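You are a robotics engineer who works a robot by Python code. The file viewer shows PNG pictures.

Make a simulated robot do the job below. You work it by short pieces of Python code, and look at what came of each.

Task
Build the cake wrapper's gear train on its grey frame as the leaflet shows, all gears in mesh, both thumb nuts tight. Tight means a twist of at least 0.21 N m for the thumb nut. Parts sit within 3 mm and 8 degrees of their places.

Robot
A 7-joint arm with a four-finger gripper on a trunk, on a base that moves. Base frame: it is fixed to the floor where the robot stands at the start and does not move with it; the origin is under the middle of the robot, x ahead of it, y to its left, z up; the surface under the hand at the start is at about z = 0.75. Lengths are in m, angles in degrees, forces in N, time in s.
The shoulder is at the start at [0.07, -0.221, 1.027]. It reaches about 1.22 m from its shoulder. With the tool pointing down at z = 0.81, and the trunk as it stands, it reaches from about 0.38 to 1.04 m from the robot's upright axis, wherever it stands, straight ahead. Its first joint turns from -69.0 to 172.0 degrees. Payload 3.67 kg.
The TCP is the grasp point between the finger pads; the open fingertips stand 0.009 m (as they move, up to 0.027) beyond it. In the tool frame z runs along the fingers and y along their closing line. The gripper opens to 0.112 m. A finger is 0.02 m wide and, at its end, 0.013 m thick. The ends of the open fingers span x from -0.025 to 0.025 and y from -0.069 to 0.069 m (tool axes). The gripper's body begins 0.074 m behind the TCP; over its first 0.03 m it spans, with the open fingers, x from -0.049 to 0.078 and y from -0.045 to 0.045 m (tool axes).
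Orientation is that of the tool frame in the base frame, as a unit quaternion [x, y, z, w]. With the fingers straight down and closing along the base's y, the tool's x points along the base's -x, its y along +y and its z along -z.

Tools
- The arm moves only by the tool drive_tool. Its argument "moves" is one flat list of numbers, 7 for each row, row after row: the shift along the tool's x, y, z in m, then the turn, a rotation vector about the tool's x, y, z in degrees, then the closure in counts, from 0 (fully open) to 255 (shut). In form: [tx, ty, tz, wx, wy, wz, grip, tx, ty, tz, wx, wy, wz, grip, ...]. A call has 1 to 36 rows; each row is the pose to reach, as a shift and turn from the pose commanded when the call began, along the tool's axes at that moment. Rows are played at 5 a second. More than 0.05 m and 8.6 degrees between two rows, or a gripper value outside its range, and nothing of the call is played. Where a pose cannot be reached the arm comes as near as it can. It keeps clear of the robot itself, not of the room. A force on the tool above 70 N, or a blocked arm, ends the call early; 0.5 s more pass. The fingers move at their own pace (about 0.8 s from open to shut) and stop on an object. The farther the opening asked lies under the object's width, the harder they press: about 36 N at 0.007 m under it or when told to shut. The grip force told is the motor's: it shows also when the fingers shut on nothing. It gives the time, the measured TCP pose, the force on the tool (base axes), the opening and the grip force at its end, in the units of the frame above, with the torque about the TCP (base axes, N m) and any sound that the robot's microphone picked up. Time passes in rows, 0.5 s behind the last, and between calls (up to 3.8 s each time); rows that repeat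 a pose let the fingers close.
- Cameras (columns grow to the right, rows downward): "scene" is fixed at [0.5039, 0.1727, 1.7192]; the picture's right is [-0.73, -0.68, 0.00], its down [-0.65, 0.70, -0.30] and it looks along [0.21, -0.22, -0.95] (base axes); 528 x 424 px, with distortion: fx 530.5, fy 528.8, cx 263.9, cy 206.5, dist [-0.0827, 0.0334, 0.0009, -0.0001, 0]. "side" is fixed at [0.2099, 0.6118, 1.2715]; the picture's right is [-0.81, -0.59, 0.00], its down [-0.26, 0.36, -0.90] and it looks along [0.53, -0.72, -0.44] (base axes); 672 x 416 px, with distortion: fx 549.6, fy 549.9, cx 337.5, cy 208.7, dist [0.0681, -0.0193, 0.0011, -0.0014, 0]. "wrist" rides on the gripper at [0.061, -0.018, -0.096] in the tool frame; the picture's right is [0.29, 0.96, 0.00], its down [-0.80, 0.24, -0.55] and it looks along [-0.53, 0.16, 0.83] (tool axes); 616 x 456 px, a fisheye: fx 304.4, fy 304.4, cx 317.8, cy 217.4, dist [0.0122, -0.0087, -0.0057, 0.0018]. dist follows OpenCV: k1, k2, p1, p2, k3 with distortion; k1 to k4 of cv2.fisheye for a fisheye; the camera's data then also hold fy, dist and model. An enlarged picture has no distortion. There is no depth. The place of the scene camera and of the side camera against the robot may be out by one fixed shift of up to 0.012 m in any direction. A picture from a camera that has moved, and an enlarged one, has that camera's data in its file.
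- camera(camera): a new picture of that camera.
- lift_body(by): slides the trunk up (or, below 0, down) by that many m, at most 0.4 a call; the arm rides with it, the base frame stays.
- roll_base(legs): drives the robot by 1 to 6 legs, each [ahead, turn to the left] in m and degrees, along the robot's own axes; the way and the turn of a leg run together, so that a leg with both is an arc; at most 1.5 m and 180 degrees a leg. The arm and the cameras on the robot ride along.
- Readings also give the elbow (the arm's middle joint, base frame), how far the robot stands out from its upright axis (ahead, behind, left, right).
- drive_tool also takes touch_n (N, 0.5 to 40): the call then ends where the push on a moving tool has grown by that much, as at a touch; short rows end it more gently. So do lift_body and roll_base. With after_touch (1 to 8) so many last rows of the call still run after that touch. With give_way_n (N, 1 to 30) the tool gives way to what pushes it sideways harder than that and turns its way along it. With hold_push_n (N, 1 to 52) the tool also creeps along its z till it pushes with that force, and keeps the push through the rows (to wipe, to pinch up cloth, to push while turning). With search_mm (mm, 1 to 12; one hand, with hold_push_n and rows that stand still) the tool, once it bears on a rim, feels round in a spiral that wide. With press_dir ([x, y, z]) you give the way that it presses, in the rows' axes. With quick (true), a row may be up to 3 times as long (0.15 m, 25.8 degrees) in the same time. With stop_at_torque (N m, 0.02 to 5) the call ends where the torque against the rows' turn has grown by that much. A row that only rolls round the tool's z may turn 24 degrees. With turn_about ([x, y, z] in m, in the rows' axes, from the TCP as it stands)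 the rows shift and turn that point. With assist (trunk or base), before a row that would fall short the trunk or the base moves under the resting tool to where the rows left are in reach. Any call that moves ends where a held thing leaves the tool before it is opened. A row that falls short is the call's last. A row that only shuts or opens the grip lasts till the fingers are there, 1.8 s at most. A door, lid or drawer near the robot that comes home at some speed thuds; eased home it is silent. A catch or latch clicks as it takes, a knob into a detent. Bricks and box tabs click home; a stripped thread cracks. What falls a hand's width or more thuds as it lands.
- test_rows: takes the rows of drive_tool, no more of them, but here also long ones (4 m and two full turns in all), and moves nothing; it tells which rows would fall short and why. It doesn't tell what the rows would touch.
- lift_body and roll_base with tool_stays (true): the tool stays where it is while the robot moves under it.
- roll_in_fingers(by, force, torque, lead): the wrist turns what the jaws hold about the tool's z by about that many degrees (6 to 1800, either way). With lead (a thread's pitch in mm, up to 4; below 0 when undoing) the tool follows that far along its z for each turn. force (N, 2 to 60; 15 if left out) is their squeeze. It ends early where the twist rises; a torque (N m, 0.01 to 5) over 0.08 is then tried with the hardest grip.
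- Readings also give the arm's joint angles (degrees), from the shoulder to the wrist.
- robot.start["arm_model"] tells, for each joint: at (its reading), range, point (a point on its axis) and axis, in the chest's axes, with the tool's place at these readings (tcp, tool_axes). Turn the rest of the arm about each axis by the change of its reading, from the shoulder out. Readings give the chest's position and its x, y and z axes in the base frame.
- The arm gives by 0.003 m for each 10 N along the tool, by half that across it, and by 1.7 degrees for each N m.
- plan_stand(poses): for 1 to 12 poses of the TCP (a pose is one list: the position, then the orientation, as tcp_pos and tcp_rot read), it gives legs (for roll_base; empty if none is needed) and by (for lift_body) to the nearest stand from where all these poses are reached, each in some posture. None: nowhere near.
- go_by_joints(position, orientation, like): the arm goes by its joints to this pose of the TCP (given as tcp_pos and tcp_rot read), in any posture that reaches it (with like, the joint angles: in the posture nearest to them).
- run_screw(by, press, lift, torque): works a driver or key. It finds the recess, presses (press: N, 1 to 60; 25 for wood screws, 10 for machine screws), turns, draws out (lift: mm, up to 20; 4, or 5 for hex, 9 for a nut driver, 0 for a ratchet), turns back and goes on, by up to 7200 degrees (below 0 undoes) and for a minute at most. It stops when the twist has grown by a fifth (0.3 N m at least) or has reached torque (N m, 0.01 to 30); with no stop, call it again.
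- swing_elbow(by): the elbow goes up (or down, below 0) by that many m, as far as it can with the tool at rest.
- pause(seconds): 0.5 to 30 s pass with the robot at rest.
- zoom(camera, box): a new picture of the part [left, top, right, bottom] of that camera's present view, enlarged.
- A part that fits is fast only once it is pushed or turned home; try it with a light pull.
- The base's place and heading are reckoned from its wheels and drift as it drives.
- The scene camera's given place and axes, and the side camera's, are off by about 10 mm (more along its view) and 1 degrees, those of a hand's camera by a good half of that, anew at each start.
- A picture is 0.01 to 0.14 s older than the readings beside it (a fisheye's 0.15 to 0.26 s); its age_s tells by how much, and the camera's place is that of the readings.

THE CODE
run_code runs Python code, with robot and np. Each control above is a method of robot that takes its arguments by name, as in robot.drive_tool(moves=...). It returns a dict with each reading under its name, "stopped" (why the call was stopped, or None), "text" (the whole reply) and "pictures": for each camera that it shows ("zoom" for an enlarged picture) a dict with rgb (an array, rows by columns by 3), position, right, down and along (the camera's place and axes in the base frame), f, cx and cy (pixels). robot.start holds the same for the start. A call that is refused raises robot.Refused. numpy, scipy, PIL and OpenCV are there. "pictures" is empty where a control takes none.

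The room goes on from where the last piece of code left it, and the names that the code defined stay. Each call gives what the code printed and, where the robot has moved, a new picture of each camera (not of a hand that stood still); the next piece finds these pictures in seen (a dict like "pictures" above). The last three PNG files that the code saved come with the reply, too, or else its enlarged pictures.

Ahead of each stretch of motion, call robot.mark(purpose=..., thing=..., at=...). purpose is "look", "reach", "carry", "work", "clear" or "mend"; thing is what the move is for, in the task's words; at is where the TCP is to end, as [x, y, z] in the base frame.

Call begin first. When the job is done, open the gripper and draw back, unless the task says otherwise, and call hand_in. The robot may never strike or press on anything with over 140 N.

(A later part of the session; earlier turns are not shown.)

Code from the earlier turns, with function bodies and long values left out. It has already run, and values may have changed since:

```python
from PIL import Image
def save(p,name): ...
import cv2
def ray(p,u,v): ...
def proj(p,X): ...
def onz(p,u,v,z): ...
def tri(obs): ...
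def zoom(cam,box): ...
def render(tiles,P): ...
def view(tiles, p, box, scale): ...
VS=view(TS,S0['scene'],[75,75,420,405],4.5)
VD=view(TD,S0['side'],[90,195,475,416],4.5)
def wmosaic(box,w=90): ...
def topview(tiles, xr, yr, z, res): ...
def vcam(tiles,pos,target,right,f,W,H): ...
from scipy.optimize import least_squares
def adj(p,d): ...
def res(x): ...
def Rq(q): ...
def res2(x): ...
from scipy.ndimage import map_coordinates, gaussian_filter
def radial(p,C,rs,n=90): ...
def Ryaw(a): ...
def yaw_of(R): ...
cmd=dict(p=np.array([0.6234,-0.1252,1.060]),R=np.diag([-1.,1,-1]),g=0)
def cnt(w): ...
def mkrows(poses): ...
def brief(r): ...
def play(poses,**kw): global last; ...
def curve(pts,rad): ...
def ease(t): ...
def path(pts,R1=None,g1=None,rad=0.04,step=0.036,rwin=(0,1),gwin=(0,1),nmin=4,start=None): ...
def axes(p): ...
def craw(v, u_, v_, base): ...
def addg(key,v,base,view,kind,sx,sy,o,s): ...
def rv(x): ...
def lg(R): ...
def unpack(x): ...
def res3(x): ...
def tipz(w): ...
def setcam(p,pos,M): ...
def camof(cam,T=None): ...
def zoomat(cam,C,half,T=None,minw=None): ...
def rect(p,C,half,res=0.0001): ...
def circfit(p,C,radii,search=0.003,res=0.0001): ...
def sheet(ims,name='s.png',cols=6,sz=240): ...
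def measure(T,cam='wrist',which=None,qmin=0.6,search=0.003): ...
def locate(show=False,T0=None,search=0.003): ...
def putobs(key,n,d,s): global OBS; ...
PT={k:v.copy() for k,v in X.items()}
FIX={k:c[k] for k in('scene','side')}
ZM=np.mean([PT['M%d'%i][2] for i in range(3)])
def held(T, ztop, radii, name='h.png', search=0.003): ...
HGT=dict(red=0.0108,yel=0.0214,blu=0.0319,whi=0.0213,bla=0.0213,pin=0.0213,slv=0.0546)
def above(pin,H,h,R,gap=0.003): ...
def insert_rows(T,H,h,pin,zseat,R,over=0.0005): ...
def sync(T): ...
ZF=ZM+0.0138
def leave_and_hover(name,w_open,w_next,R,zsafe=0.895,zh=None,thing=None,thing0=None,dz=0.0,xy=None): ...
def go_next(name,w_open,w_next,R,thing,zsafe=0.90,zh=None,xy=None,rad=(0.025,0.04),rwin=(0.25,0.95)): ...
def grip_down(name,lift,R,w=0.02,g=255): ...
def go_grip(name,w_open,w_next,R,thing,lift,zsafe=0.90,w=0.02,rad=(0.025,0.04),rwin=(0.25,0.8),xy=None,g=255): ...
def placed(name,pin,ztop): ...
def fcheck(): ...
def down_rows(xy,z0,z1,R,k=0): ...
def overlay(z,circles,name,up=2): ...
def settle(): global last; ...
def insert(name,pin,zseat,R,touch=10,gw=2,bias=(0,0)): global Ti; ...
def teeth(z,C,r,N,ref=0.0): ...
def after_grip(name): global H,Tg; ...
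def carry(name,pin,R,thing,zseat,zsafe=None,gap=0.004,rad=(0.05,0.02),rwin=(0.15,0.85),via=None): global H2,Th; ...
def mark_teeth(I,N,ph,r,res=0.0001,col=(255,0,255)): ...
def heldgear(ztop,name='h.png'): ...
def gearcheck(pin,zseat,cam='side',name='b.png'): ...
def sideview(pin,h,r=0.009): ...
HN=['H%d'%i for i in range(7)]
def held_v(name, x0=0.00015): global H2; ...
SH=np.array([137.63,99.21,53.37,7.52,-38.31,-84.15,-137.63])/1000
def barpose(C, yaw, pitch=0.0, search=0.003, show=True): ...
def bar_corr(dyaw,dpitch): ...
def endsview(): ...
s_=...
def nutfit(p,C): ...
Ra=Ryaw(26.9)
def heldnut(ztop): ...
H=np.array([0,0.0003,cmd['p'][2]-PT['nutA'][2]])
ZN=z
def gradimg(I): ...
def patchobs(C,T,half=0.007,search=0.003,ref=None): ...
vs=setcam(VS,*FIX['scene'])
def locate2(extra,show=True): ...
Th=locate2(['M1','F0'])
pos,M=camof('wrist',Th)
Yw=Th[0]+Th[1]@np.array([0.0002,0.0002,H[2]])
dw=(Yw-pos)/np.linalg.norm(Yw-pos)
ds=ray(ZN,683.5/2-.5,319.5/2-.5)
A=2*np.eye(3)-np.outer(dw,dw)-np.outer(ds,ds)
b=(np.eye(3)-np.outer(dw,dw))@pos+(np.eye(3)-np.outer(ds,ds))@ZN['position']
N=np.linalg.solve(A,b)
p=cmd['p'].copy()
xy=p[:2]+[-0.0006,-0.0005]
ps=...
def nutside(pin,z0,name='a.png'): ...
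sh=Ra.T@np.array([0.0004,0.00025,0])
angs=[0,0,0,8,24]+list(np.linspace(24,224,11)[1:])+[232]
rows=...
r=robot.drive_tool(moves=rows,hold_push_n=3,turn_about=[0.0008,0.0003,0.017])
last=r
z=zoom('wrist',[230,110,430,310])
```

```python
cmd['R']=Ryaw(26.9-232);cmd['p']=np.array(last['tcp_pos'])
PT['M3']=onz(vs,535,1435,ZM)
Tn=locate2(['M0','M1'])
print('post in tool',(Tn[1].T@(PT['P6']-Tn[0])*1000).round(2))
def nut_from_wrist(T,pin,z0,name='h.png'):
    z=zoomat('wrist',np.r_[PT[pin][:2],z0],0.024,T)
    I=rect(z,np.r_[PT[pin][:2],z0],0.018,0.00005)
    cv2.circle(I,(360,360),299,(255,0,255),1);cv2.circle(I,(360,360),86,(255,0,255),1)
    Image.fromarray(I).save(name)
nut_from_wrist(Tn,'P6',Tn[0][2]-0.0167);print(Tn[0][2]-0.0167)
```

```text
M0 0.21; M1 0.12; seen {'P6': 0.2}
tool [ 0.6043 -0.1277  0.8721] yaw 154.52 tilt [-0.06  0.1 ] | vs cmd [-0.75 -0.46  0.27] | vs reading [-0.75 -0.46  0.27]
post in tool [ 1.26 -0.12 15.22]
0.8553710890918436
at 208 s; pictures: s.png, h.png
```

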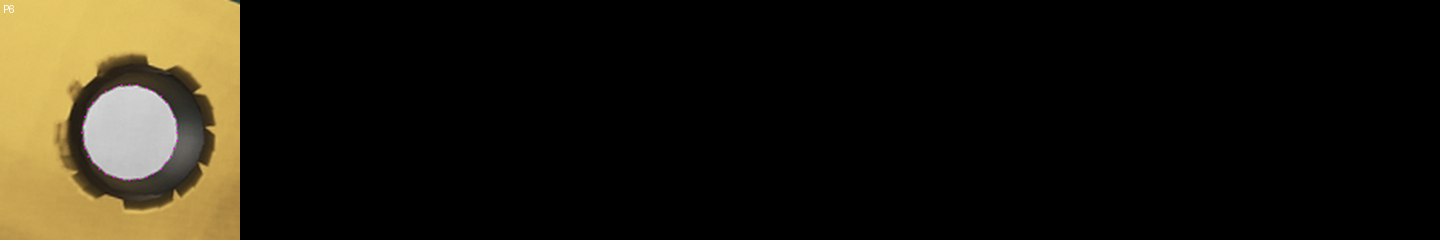

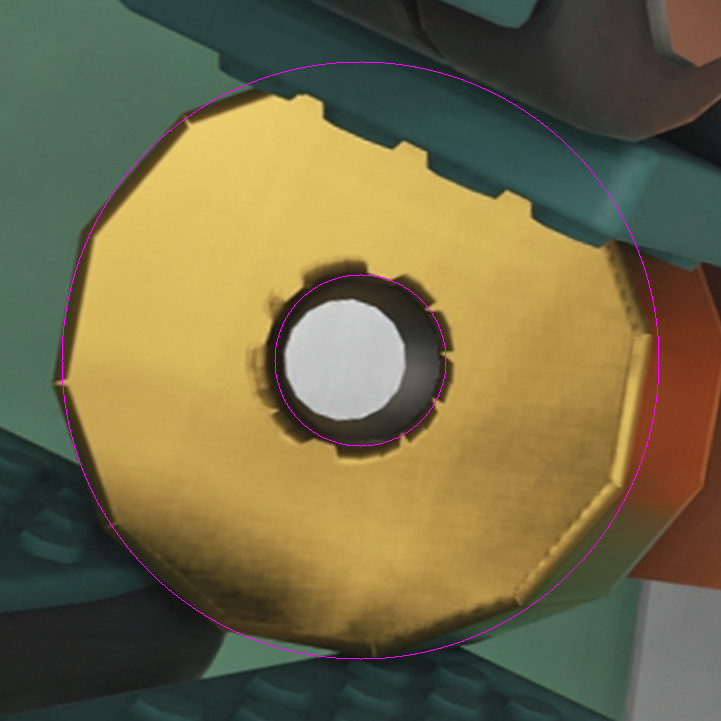

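```python
g=cnt(0.037)
rows=[0,0,0,0,0,0,g,0.0012,0,0,0,0,-6,g]
for a in list(np.linspace(6,232,11)[1:])+[240]: rows+=[0.0012,0,0,0,0,-float(a),g]
r=robot.drive_tool(moves=[float(x) for x in rows]);last=r;print(r['text'])
cmd['R']=Ryaw(34.9);cmd['p']=np.array(r['tcp_pos']);cmd['g']=g
zn=nutside('P6',0.856)
z=zoom('wrist',[230,110,430,310]);save(z,'w.png')
```

```text
clock: 211.4
tcp_pos: [0.6062, -0.1285, 0.8714]
tcp_rot: [0.886, -0.464, 0.0, -0.001]
wrist_force: [0.4, 0.1, -0.6]
ft_torque: [0.01, 0.0, 0.0]
opening: 0.0371
grasp_force: 0.1
joint angles: [140.1, 30.1, 37.3, 122.4, -59.5, -53.8, -63.0]
elbow: [0.3864, -0.4629, 1.3619]
joints allow a turn about the tool's z of: [240.0, -120.0]
trunk travel left (down, up): [-0.475, 0.365]
robot x, y, heading: [0.0006, -0.0003, 0.1]
stands out: [0.679, 0.28, 0.3, 0.558]
chest position: [-0.0001, -0.0007, 1.0272]
chest axes: [[1.0, 0.0, -0.0004], [0.0, 1.0, 0.0008], [0.0004, -0.0008, 1.0]]
nut top z 0.8547 side miss [-0.21 -0.11] q 0.47
at 211 s; pictures: scene, wrist, side, a.png, w.png
```

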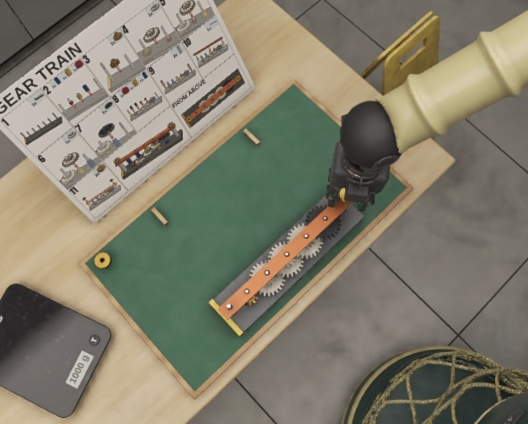

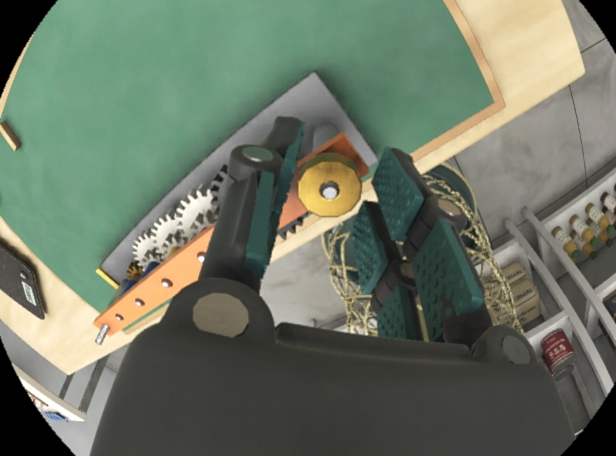

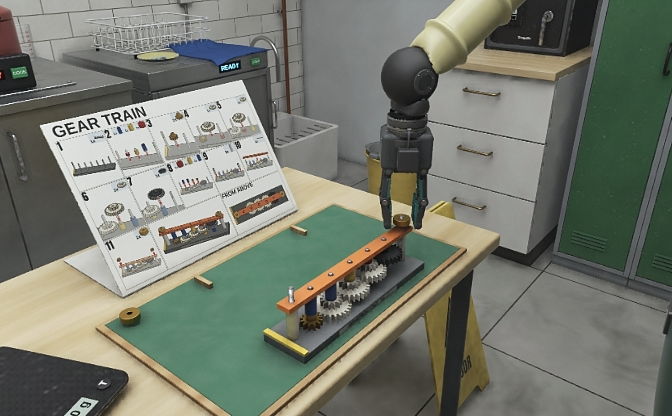

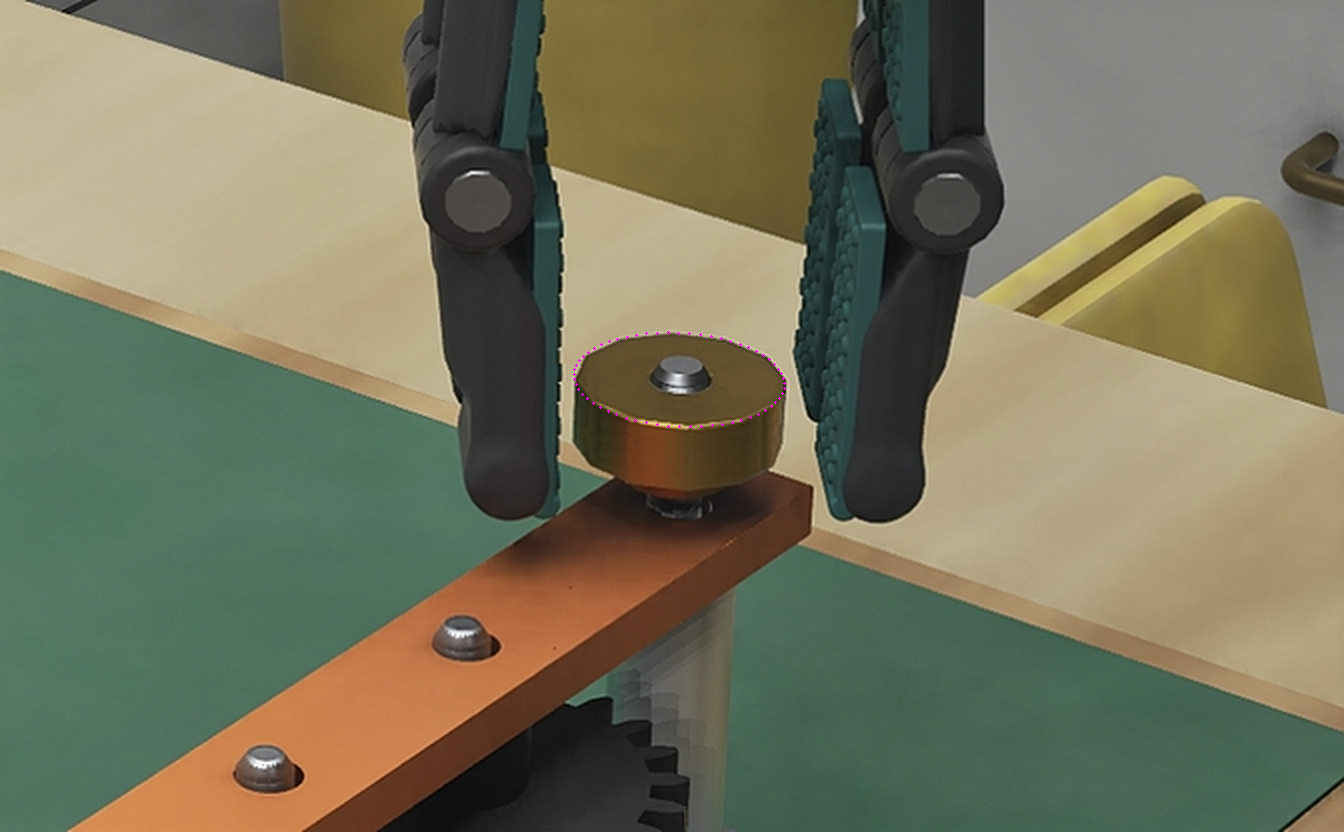

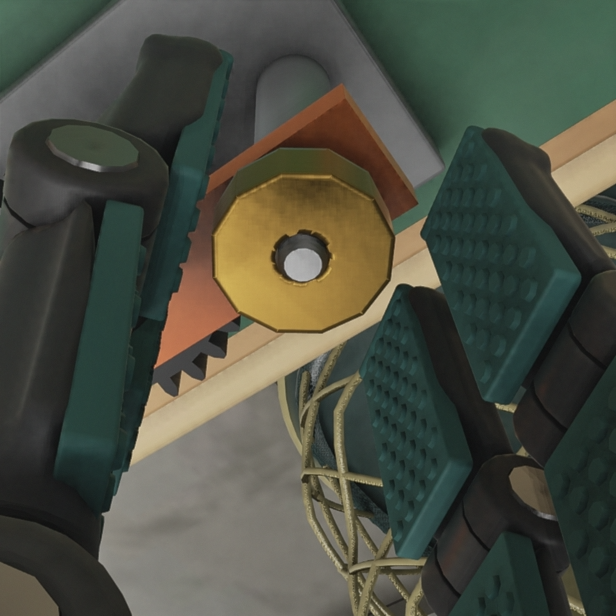

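```python
robot.mark(purpose='work',thing='thumb nut',at=[*PT['P6'][:2],0.867])
r=robot.roll_in_fingers(by=1800,force=20,torque=0.3,lead=1.25);last=r;print(r['text'])
zn=nutside('P6',0.851)
z=zoom('wrist',[230,110,430,310]);save(z,'w.png')
fcheck()
```

```text
clock: 274.3
tcp_pos: [0.603, -0.125, 0.8672]
tcp_rot: [0.75, 0.661, 0.007, -0.003]
wrist_force: [-0.4, 1.3, 0.3]
mean force: [0.36, -0.12, -0.57]
ft_torque: [-0.01, 0.02, 0.01]
opening: 0.0411
grasp_force: 0.1
joint angles: [155.5, -13.0, 3.5, 122.8, 20.7, -32.8, 88.3]
elbow: [0.3143, -0.1007, 1.4746]
trunk travel left (down, up): [-0.475, 0.365]
robot x, y, heading: [0.0006, -0.0003, 0.1]
stands out: [0.664, 0.28, 0.3, 0.302]
chest position: [-0.0002, -0.0004, 1.0275]
chest axes: [[1.0, 0.0, -0.0002], [0.0, 1.0, 0.0005], [0.0002, -0.0005, 1.0]]
fingers rolled: 1120.0
strokes: 7
nut top z 0.8505 side miss [-0.68 -0.37] q 0.25
pins moved {'P0': [-0.08, -0.0], 'P1': [-0.1, 0.01], 'P2': [-0.26, 0.05], 'P3': [-0.53, 0.01], 'P4': [-0.6, 0.04], 'P5': [-0.64, 0.06], 'P6': [-1.03, -0.02]}
at 274 s; pictures: scene, wrist, side, a.png, w.png
```

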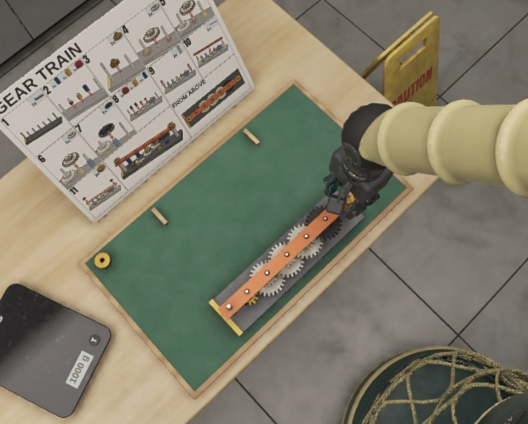

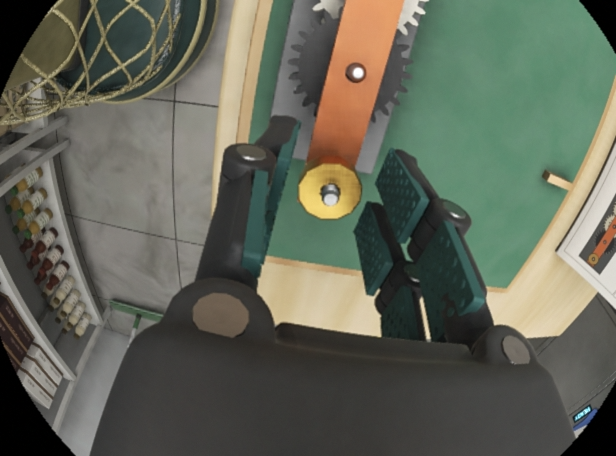

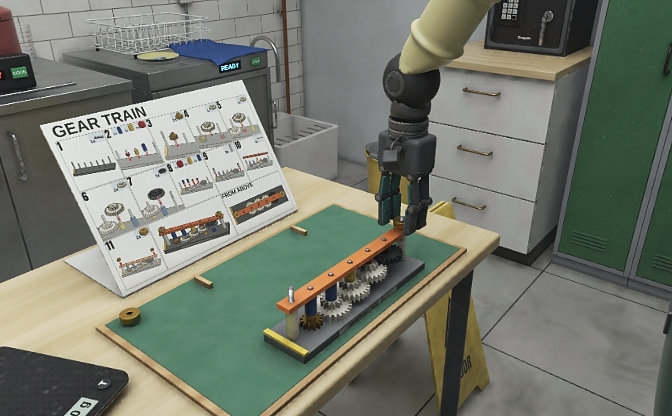

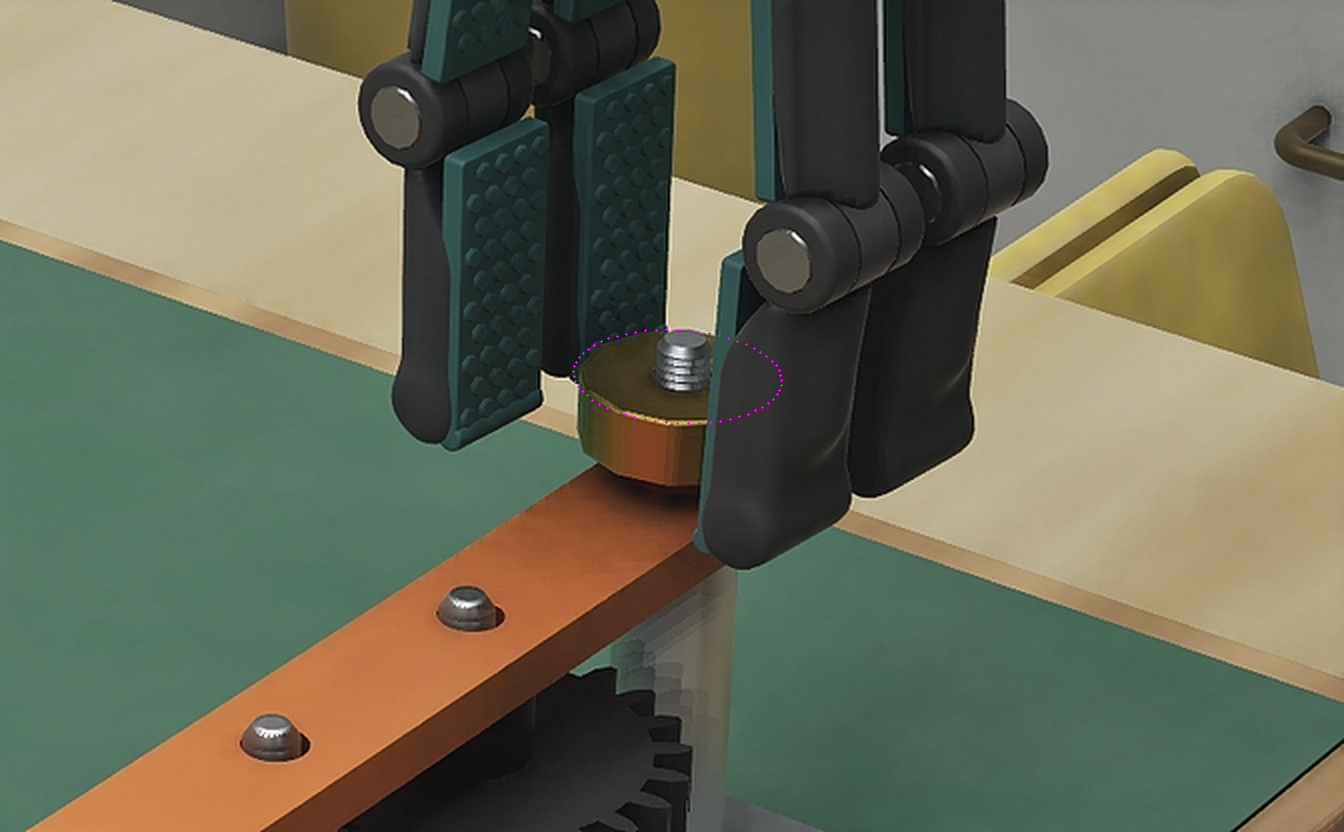

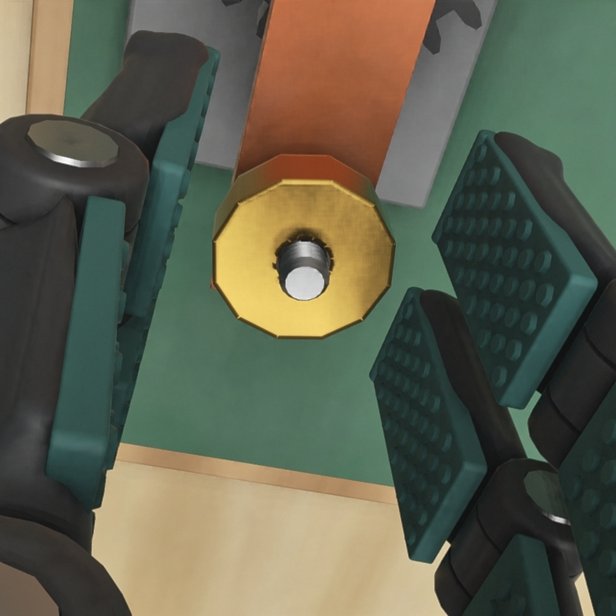

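```python
print(r['stopped'],[k for k in r])
r=robot.roll_in_fingers(by=720,force=20,torque=0.3,lead=1.25);last=r;print(r['text'])
fcheck()
ms=measure(None,'scene',['P0','P6'],qmin=.5,search=0.004)
for n in ms: PT[n]=ms[n]['X']
zn=nutside('P6',0.850)
z=zoom('wrist',[230,110,430,310]);save(z,'w.png')
```

```text
None ['stopped', 'text', 'clock', 'tcp_pos', 'tcp_rot', 'wrist_force', 'mean force', 'ft_torque', 'opening', 'grasp_force', 'joint angles', 'elbow', 'trunk travel left (down, up)', 'robot x, y, heading', 'stands out', 'chest position', 'chest axes', 'fingers rolled', 'strokes', 'pictures']
clock: 308.1
tcp_pos: [0.6047, -0.127, 0.8663]
tcp_rot: [0.15, 0.989, 0.009, 0.0]
wrist_force: [1.2, -0.1, -0.2]
mean force: [0.06, 0.1, 0.42]
ft_torque: [0.02, 0.0, -0.03]
opening: 0.0411
grasp_force: 0.0
joint angles: [152.1, 5.8, 15.3, 122.9, -21.2, -32.6, 46.3]
elbow: [0.3458, -0.2636, 1.4663]
trunk travel left (down, up): [-0.476, 0.364]
robot x, y, heading: [0.0006, -0.0004, 0.1]
stands out: [0.672, 0.28, 0.3, 0.337]
chest position: [0.0, -0.0, 1.0288]
chest axes: [[1.0, 0.0, -0.0002], [0.0, 1.0, 0.0003], [0.0002, -0.0003, 1.0]]
fingers rolled: 293.0
strokes: 4
stopped: the twist at the wrist rose to the torque asked for
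pins moved {'P0': [-0.1, 0.09], 'P1': [-0.18, 0.1], 'P2': [-0.4, 0.12], 'P3': [-0.62, 0.15], 'P4': [-0.81, 0.17], 'P5': [-0.89, 0.19]}
nut top z 0.8493 side miss [-5.77 -3.09] q 0.14
at 308 s; pictures: scene, wrist, side, a.png, w.png
```

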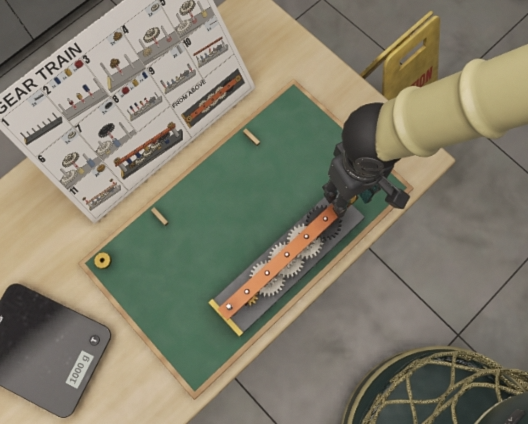

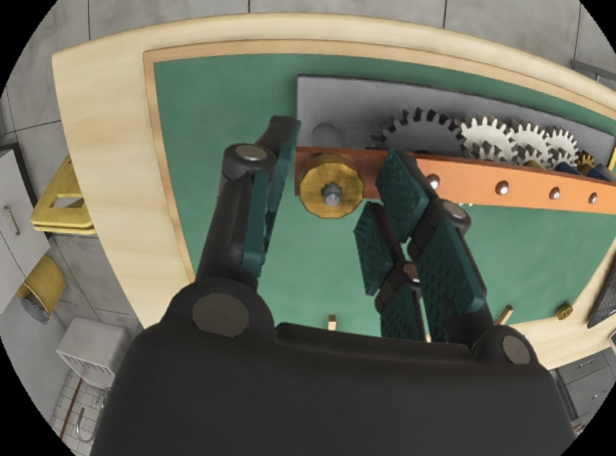

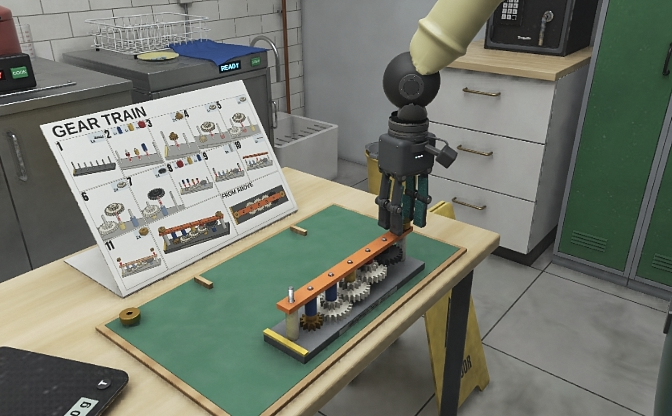

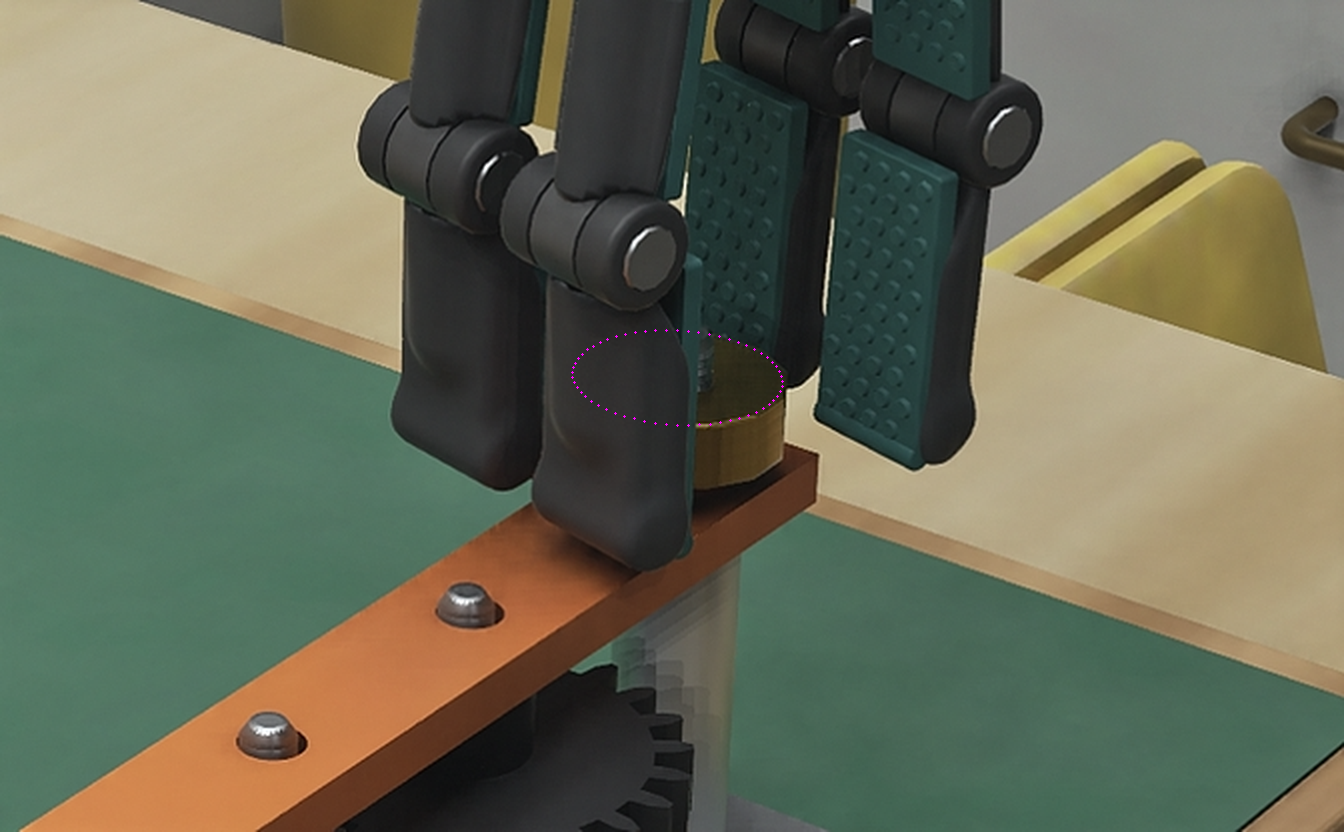

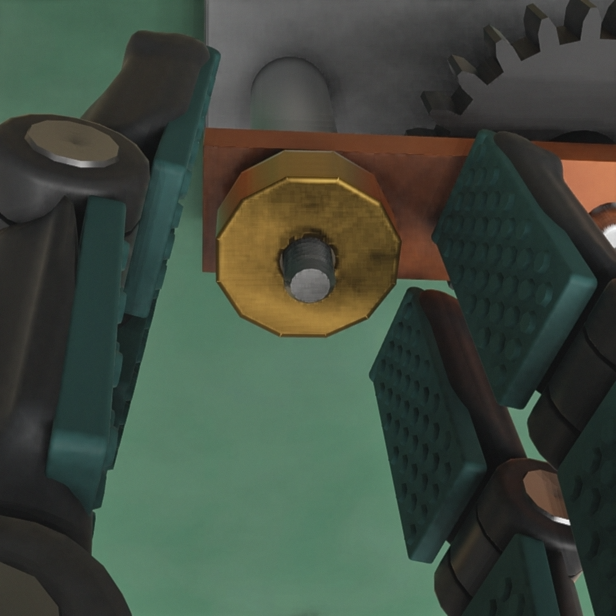

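```python
vd=setcam(VD,*FIX['side'])
L=[tri([(vs,*a),(vd,*b)])[0] for a,b in[((82,668),(163,458)),((810,55),(935,68)),((110,416),(250,162))]]
nl=np.cross(L[1]-L[0],L[2]-L[0]);nl/=np.linalg.norm(nl);nl*=np.sign(nl[2]);print(L,nl)
Rb2=Ryaw(38.1);t=np.r_[PT['nutB'][:2],0.79]
cor=[t+Rb2@np.array([x,y,z_]) for x in(-0.05,0.10) for y in(-0.05,0.05) for z_ in(-0.074,-0.14)]
print('clearance',min((c_-L[0])@nl for c_ in cor))
assert min((c_-L[0])@nl for c_ in cor)>0.02
cmd['R']=Rq(last['tcp_rot']);cmd['p']=np.array([0.6041,-0.1264,0.8665]);cmd['g']=cnt(0.041)
p=cmd['p'].copy();xy=PT['nutB'][:2]
ps=path([np.r_[p[:2],0.912],np.r_[xy,0.912],np.r_[xy,0.812]],Rb2,cnt(0.042),rad=[0.022,0.06],rwin=(0.08,0.95))
print(len(ps),robot.test_rows(moves=mkrows(ps))['text'])
robot.mark(purpose='reach',thing='thumb nut',at=[*xy,0.791])
play(ps);settle()
ACT=set()
Tp=locate2(['M2'])
z=zoomat('wrist',PT['nutB'],0.024,Tp);print(nutfit(z,PT['nutB']),PT['nutB'])
z=zoomat('side',np.r_[PT['P6'][:2],0.84],0.02);save(z,'a.png')
```

```text
[array([0.9294, 0.2112, 0.7507]), array([ 0.9058, -0.2066,  0.7518]), array([0.9659, 0.1313, 0.8284])] [-0.8828  0.051   0.467 ]
clearance 0.027138227156818805
32 every row is in reach
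{'stopped': None, 'clock': 314.9, 'tcp_pos': [0.856, 0.2452, 0.8111], 'wrist_force': [0.0, -0.2, -0.2], 'ft_torque': [0.0, -0.01, -0.01], 'opening': 0.0411, 'grasp_force': 0.1} rot err [-0.15 -0.05 -0.2 ] pos err mm [-0.8 -1.7 -0.9]
M2 0.22; seen {}
tool [0.8563 0.2452 0.8111] yaw 37.90 tilt [ 0.05 -0.15] | vs cmd [-0.5 -1.7 -0.9] | vs reading [0. 0. 0.]
(array([0.8565, 0.2455, 0.7731]), np.float64(0.027844942634280653), np.float64(8.183614786824197)) [0.8568 0.2469 0.7731]
at 315 s; pictures: scene, wrist, side, s.png, a.png
```

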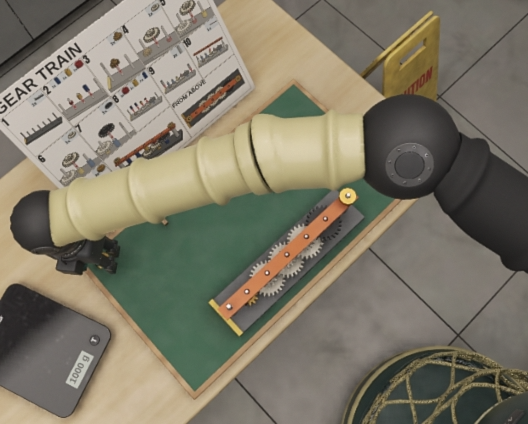

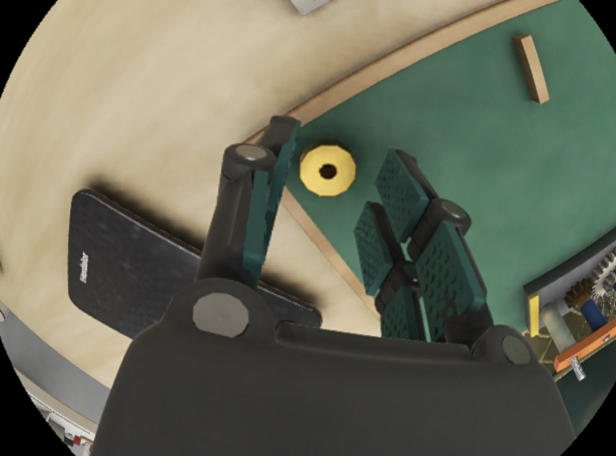

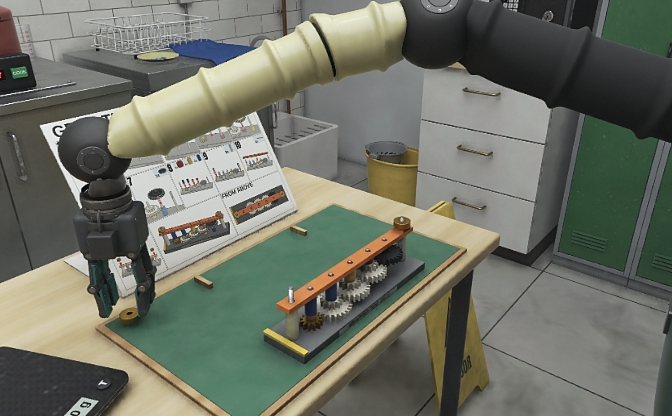

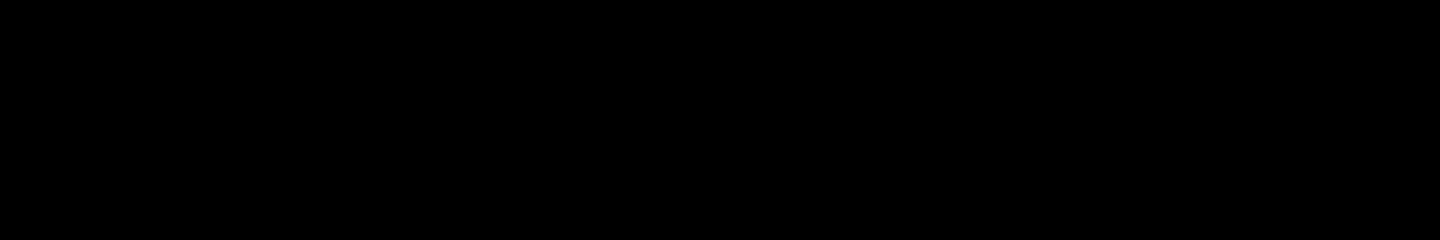

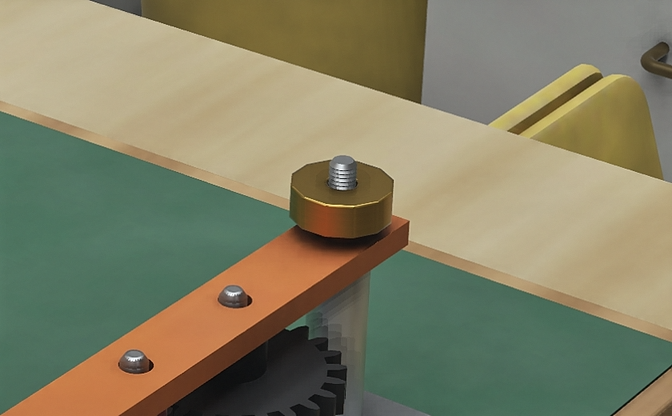

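```python
ms=measure(None,'scene',['P0','P6'],qmin=.5,search=0.003)
for n in ms: print(n,(ms[n]['X']-PT[n])*1000);PT[n]=ms[n]['X']+[0.00002,0.00004,0]
dp=PT['P0']-PT['P6'];CP=(PT['P0']+PT['P6'])/2;YF2=np.degrees(np.arctan2(dp[1],dp[0]))-90;print(CP,YF2)
for i in range(1,6): PT['P%d'%i]=np.r_[CP[:2]+SH[i]*dp[:2]/np.linalg.norm(dp[:2]),0.8374]
Cb,yb,Hs=barpose(np.r_[CP[:2],0.8346],YF2,search=0.002,show=False)
for n,X_ in zip(HN,Hs): PT[n]=X_
ACT=set(HN[1:6]+['P6'])
cmd['p']=np.array([0.8566,0.2466,0.8111])
tgt=np.r_[PT['nutB'][:2],0.7917]
play(path([tgt],Rb2,cnt(0.038),step=0.014,nmin=3)+[(tgt,Rb2,255)])
assert 0.025<last['opening']<0.031
H=np.array([0,0.0003,0.0180])
tgt=above('P0',H,HGT['nut'],Rb2,0.005)
robot.mark(purpose='carry',thing='thumb nut',at=[*tgt[:2],tgt[2]-0.02])
zs=tgt[2]+0.018
play(path([np.r_[cmd['p'][:2],zs],np.r_[tgt[:2],zs],tgt],Rb2,rad=[0.07,0.016],step=0.034))
settle()
Th=locate2(['M2','M3'])
z,C=heldnut(H[2])
z=zoomat('side',PT['P0']+[0,0,0.005],0.02);ZN=z
overlay(z,[(Th[0]+Th[1]@H,0.0149),(PT['P0'],0.003)],'a.png')
```

```text
P0 [-0.0021 -0.0004  0.    ]
P6 [-1.2108  0.1447  0.    ]
[0.6116 0.0111 0.8568] -3.3295111167110605
bar seen [('sc', 1, 0.1), ('sc', 2, 0.7), ('sc', 3, 0.4), ('sc', 4, 0.5), ('sc', 5, 0.6), ('si', 1, 0.2), ('si', 2, 0.6), ('si', 3, 0.2), ('si', 4, 0.4)]
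bar [0.6112 0.0109 0.8346] yaw -3.45 pitch 0.00
{'stopped': None, 'clock': 316.8, 'tcp_pos': [0.8564, 0.2471, 0.792], 'wrist_force': [0.0, 0.2, 0.1], 'ft_torque': [0.01, 0.02, 0.04], 'opening': 0.0277, 'grasp_force': 36.0} rot err [-0.15 -0.05 -0.2 ] pos err mm [-0.4  0.2  0.3]
{'stopped': None, 'clock': 320.5, 'tcp_pos': [0.6193, 0.1493, 0.8944], 'wrist_force': [0.7, 0.5, -0.6], 'ft_torque': [0.0, 0.02, -0.02], 'opening': 0.0277, 'grasp_force': 36.4} rot err [-0.15 -0.05 -0.31] pos err mm [-0.5  0.6 -0.7]
M2 0.96; M3 0.01; seen {'H1': 0.4, 'H2': 0.3, 'H3': 0.2, 'H4': 0.4, 'H5': 0.5, 'M2': 0.2}
tool [0.6198 0.1494 0.895 ] yaw 37.86 tilt [ 0.02 -0.08] | vs cmd [ 0.05  0.65 -0.16] | vs reading [ 0.44 -0.02  0.36]
at 321 s; pictures: scene, wrist, side, s.png, h.png, a.png
```

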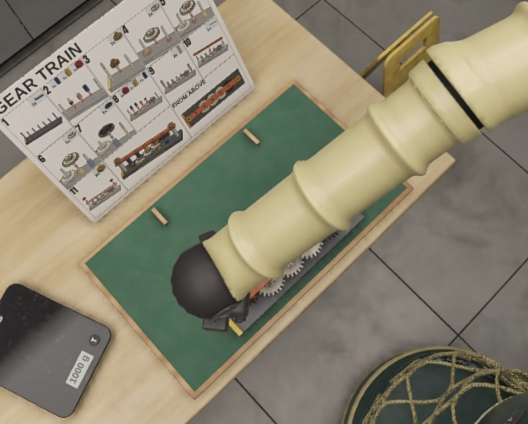

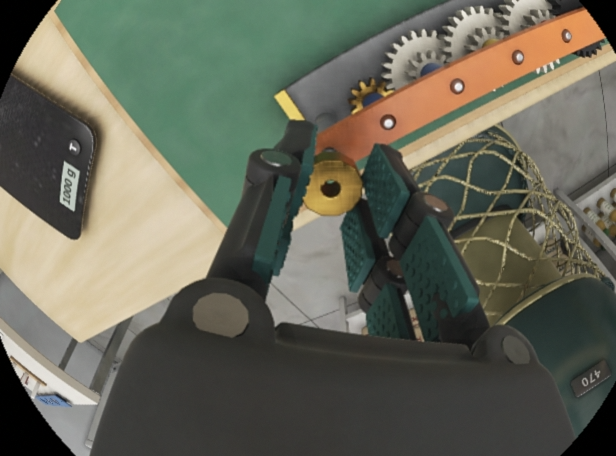

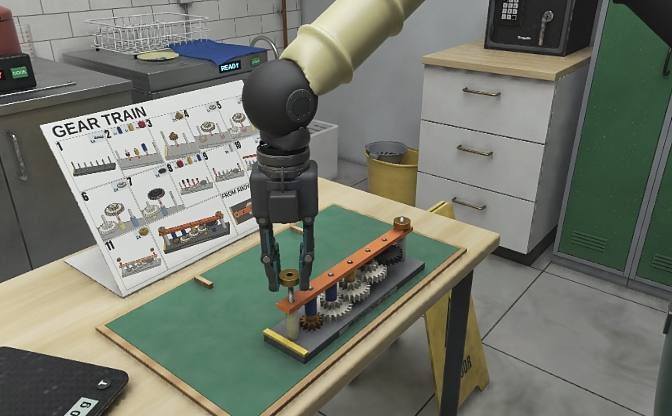

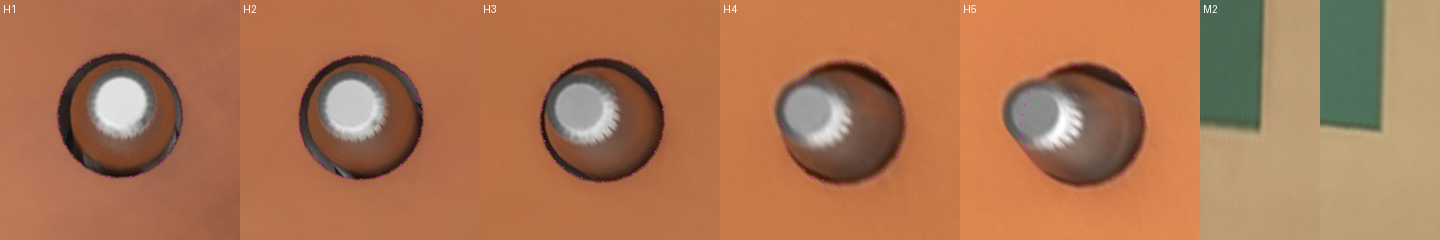

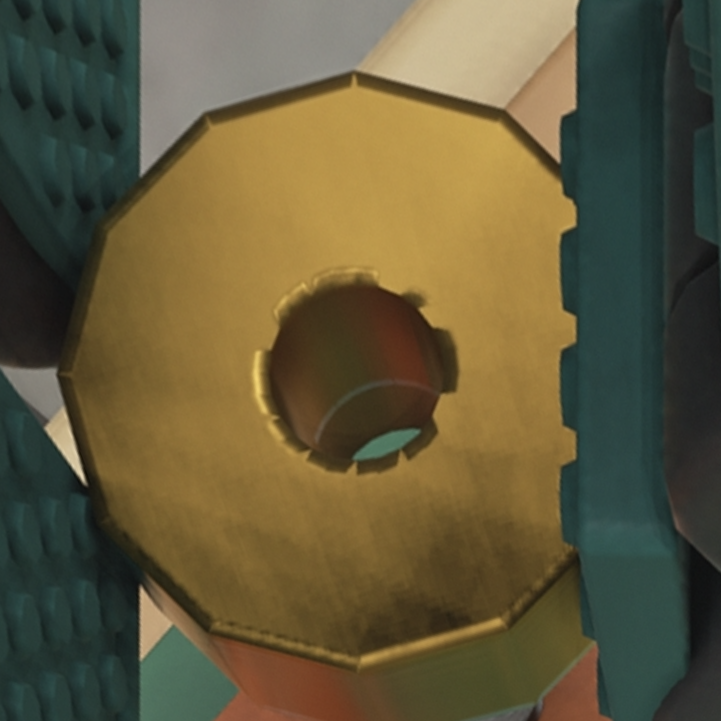

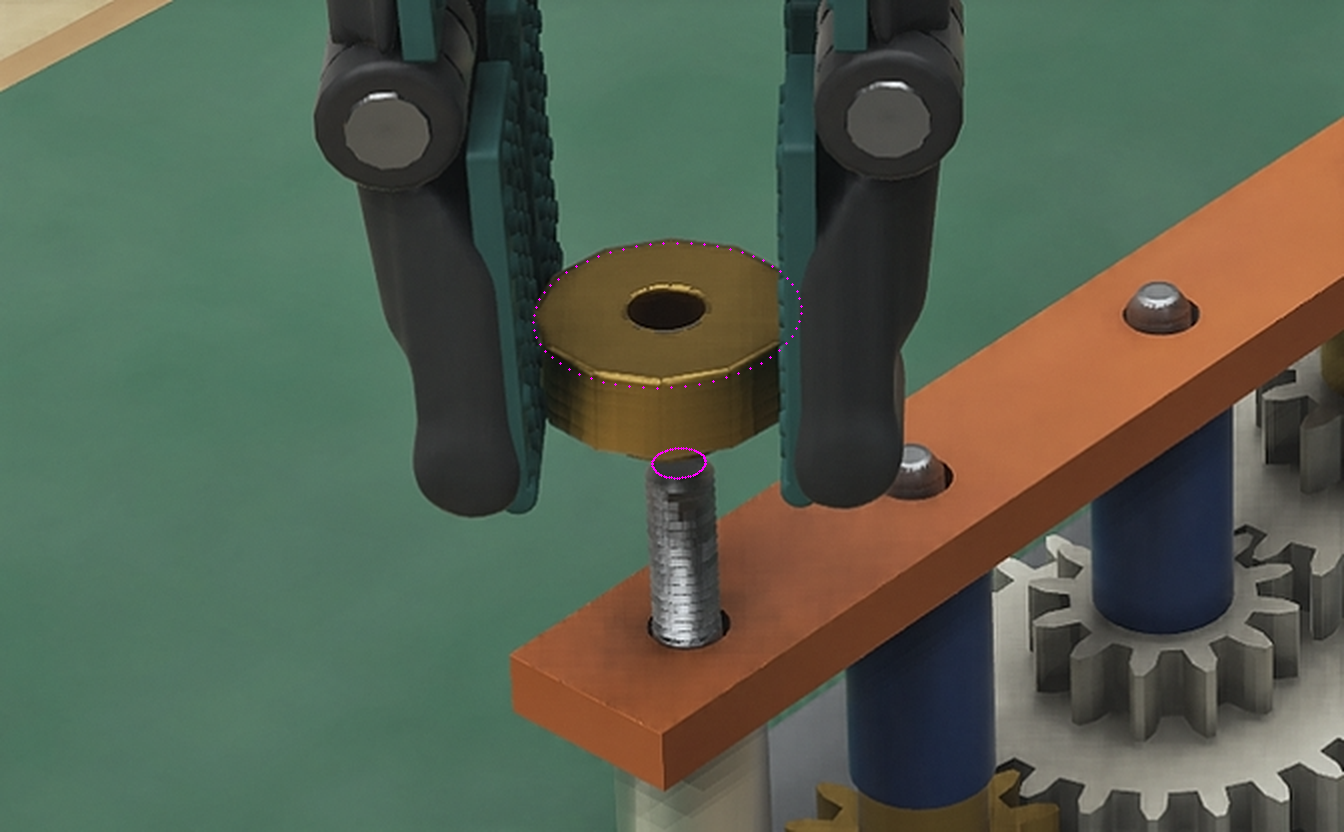

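```python
def nut_tri(T,xy_tool,ztop,uv):
    pos,M=camof('wrist',T)
    Yw=T[0]+T[1]@np.array([*xy_tool,ztop]);dw=(Yw-pos)/np.linalg.norm(Yw-pos)
    ds=ray(ZN,uv[0]/2-.5,uv[1]/2-.5)
    A=2*np.eye(3)-np.outer(dw,dw)-np.outer(ds,ds);b=(np.eye(3)-np.outer(dw,dw))@pos+(np.eye(3)-np.outer(ds,ds))@ZN['position']
    N=np.linalg.solve(A,b);print('nut top',N,'in tool',T[1].T@(N-T[0])*1000,'miss',np.linalg.norm(np.cross(N-pos,dw))*1000);return N
N=nut_tri(Th,(0.00055,0.0002),0.018,(666.5,310.5));print((N-PT['P0'])*1000)
sync(Th);HN_=Th[1].T@(N-Th[0])
p=cmd['p'].copy();xy=p[:2]+(PT['P0']-N)[:2]
D=N[2]-0.8535
ds_=[0.0015,0.0035,0.005,0.0065,0.008,0.010,0.013,0.016,0.0185,0.020]+list(np.arange(0.021,D,0.001))
ps=[(np.r_[xy,p[2]-d],Rb2,255) for d in ds_]
r=play(ps,touch_n=5);print(r['text'][-200:])
zn=nutside('P0',r['tcp_pos'][2]-HN_[2])
```

```text
nut top [0.6201 0.1488 0.8771] in tool [ 0.6156  0.1563 17.8692] miss 0.016766208652123457
[ 0.5475  0.2278 20.2755]
{'stopped': "stopped in row 13: the force on the tool changed by as much as was asked; the commanded pose now lies on the row's line, as far along as the tool got", 'clock': 324.3, 'tcp_pos': [0.6189, 0.149, 0.8719], 'wrist_force': [-2.1, 1.0, 0.1], 'ft_torque': [0.01, 0.05, 0.0], 'opening': 0.0272, 'grasp_force': 35.6} rot err [-0.16  0.2  -0.05] pos err mm [-0.4 -0.2 -0.1]
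], [-0.0001, 1.0, 0.0001], [0.0001, -0.0001, 1.0]]
stopped in row 13: the force on the tool changed by as much as was asked; the commanded pose now lies on the row's line, as far along as the tool got
nut top z 0.8547 side miss [0.1  0.09] q 0.43
at 324 s; pictures: scene, wrist, side, a.png
```

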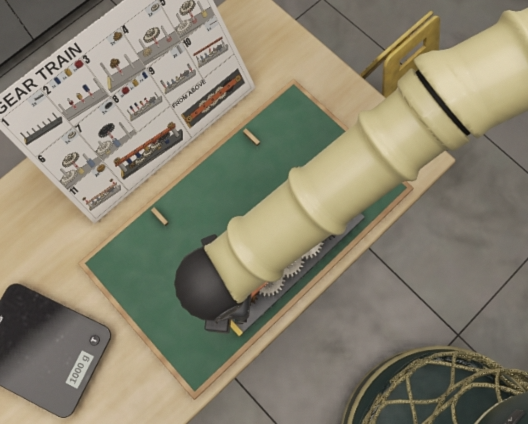

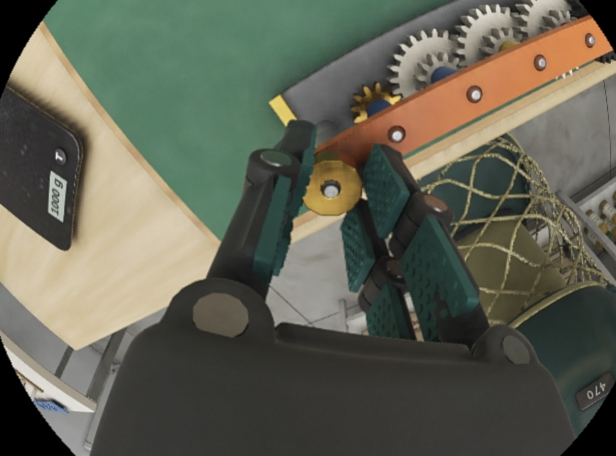

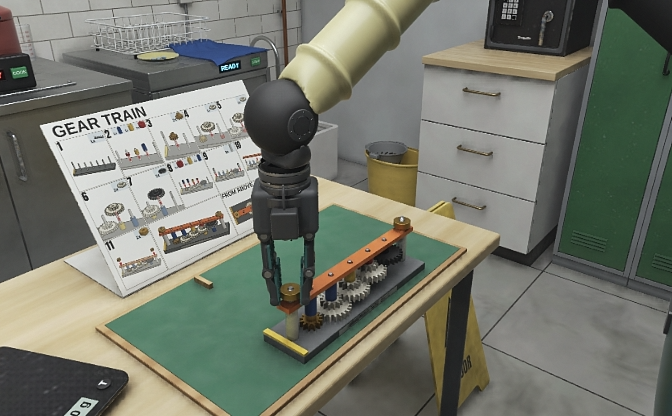

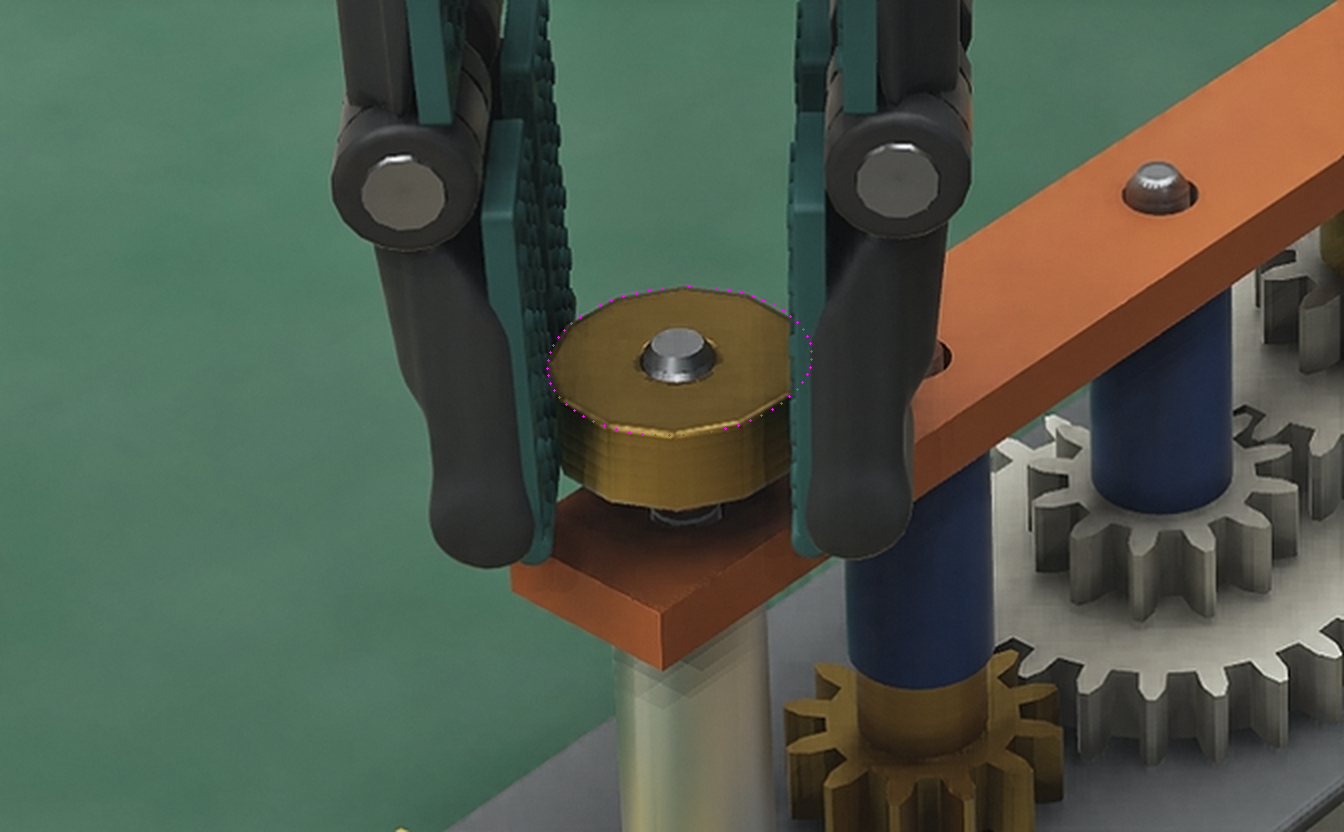

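```python
robot.mark(purpose='work',thing='thumb nut',at=[*PT['P0'][:2],0.867])
sh=Rb2.T@np.array([-0.0003,0.00015,0])
angs=[6,22]+list(np.linspace(22,172,8)[1:])+[180]
rows=[]
for a in angs: rows+=[float(sh[0]),float(sh[1]),0,0,0,float(a),255]
r=robot.drive_tool(moves=rows,hold_push_n=3,turn_about=[0.0006,0.00015,0.0178]);last=r;print(r['text'])
assert not r['stopped']
Rm=Rq(r['tcp_rot']);F=Rm.T@np.array(r['wrist_force'])
s_=np.array([0.0006,0.00015])+np.clip(F[:2]*0.00015,-0.0006,0.0006);print(s_)
g=cnt(0.037)
rows=[0,0,0,0,0,0,g,s_[0],s_[1],0,0,0,-6,g]
for a in list(np.linspace(6,172,8)[1:])+[180]: rows+=[s_[0],s_[1],0,0,0,-float(a),g]
r=robot.drive_tool(moves=[float(x) for x in rows]);last=r;print(r['text'])
cmd['R']=Rb2;cmd['p']=np.array(r['tcp_pos']);cmd['g']=g
zn=nutside('P0',0.854)
ACT.add('P0');Tn=locate2(['M2']);print('post in tool',(Tn[1].T@(PT['P0']-Tn[0])*1000).round(2))
```

```text
clock: 327.0
tcp_pos: [0.6192, 0.1486, 0.8714]
tcp_rot: [0.097, 0.995, 0.003, 0.001]
wrist_force: [0.7, -0.3, 0.3]
ft_torque: [-0.03, 0.03, -0.06]
opening: 0.0272
grasp_force: 35.4
joint angles: [148.0, -14.4, 32.2, 105.4, -9.1, -40.3, 52.6]
elbow: [0.3594, -0.0729, 1.4329]
joints allow a turn about the tool's z of: [0.0, -270.0]
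trunk travel left (down, up): [-0.476, 0.364]
robot x, y, heading: [0.0006, -0.0004, 0.1]
stands out: [0.69, 0.28, 0.3, 0.303]
chest position: [0.0001, -0.0006, 1.0273]
chest axes: [[1.0, 0.0, 0.0], [0.0, 1.0, -0.0001], [0.0, 0.0001, 1.0]]
stops so far: 1
stopped in row 9: the arm was blocked (arm near the robot's body); the commanded pose is now the measured one
Traceback (most recent call last):
  File "code67", line 8, in <module>
    assert not r['stopped']
           ^^^^^^^^^^^^^^^^
AssertionError
at 327 s; pictures: scene, wrist, side
```

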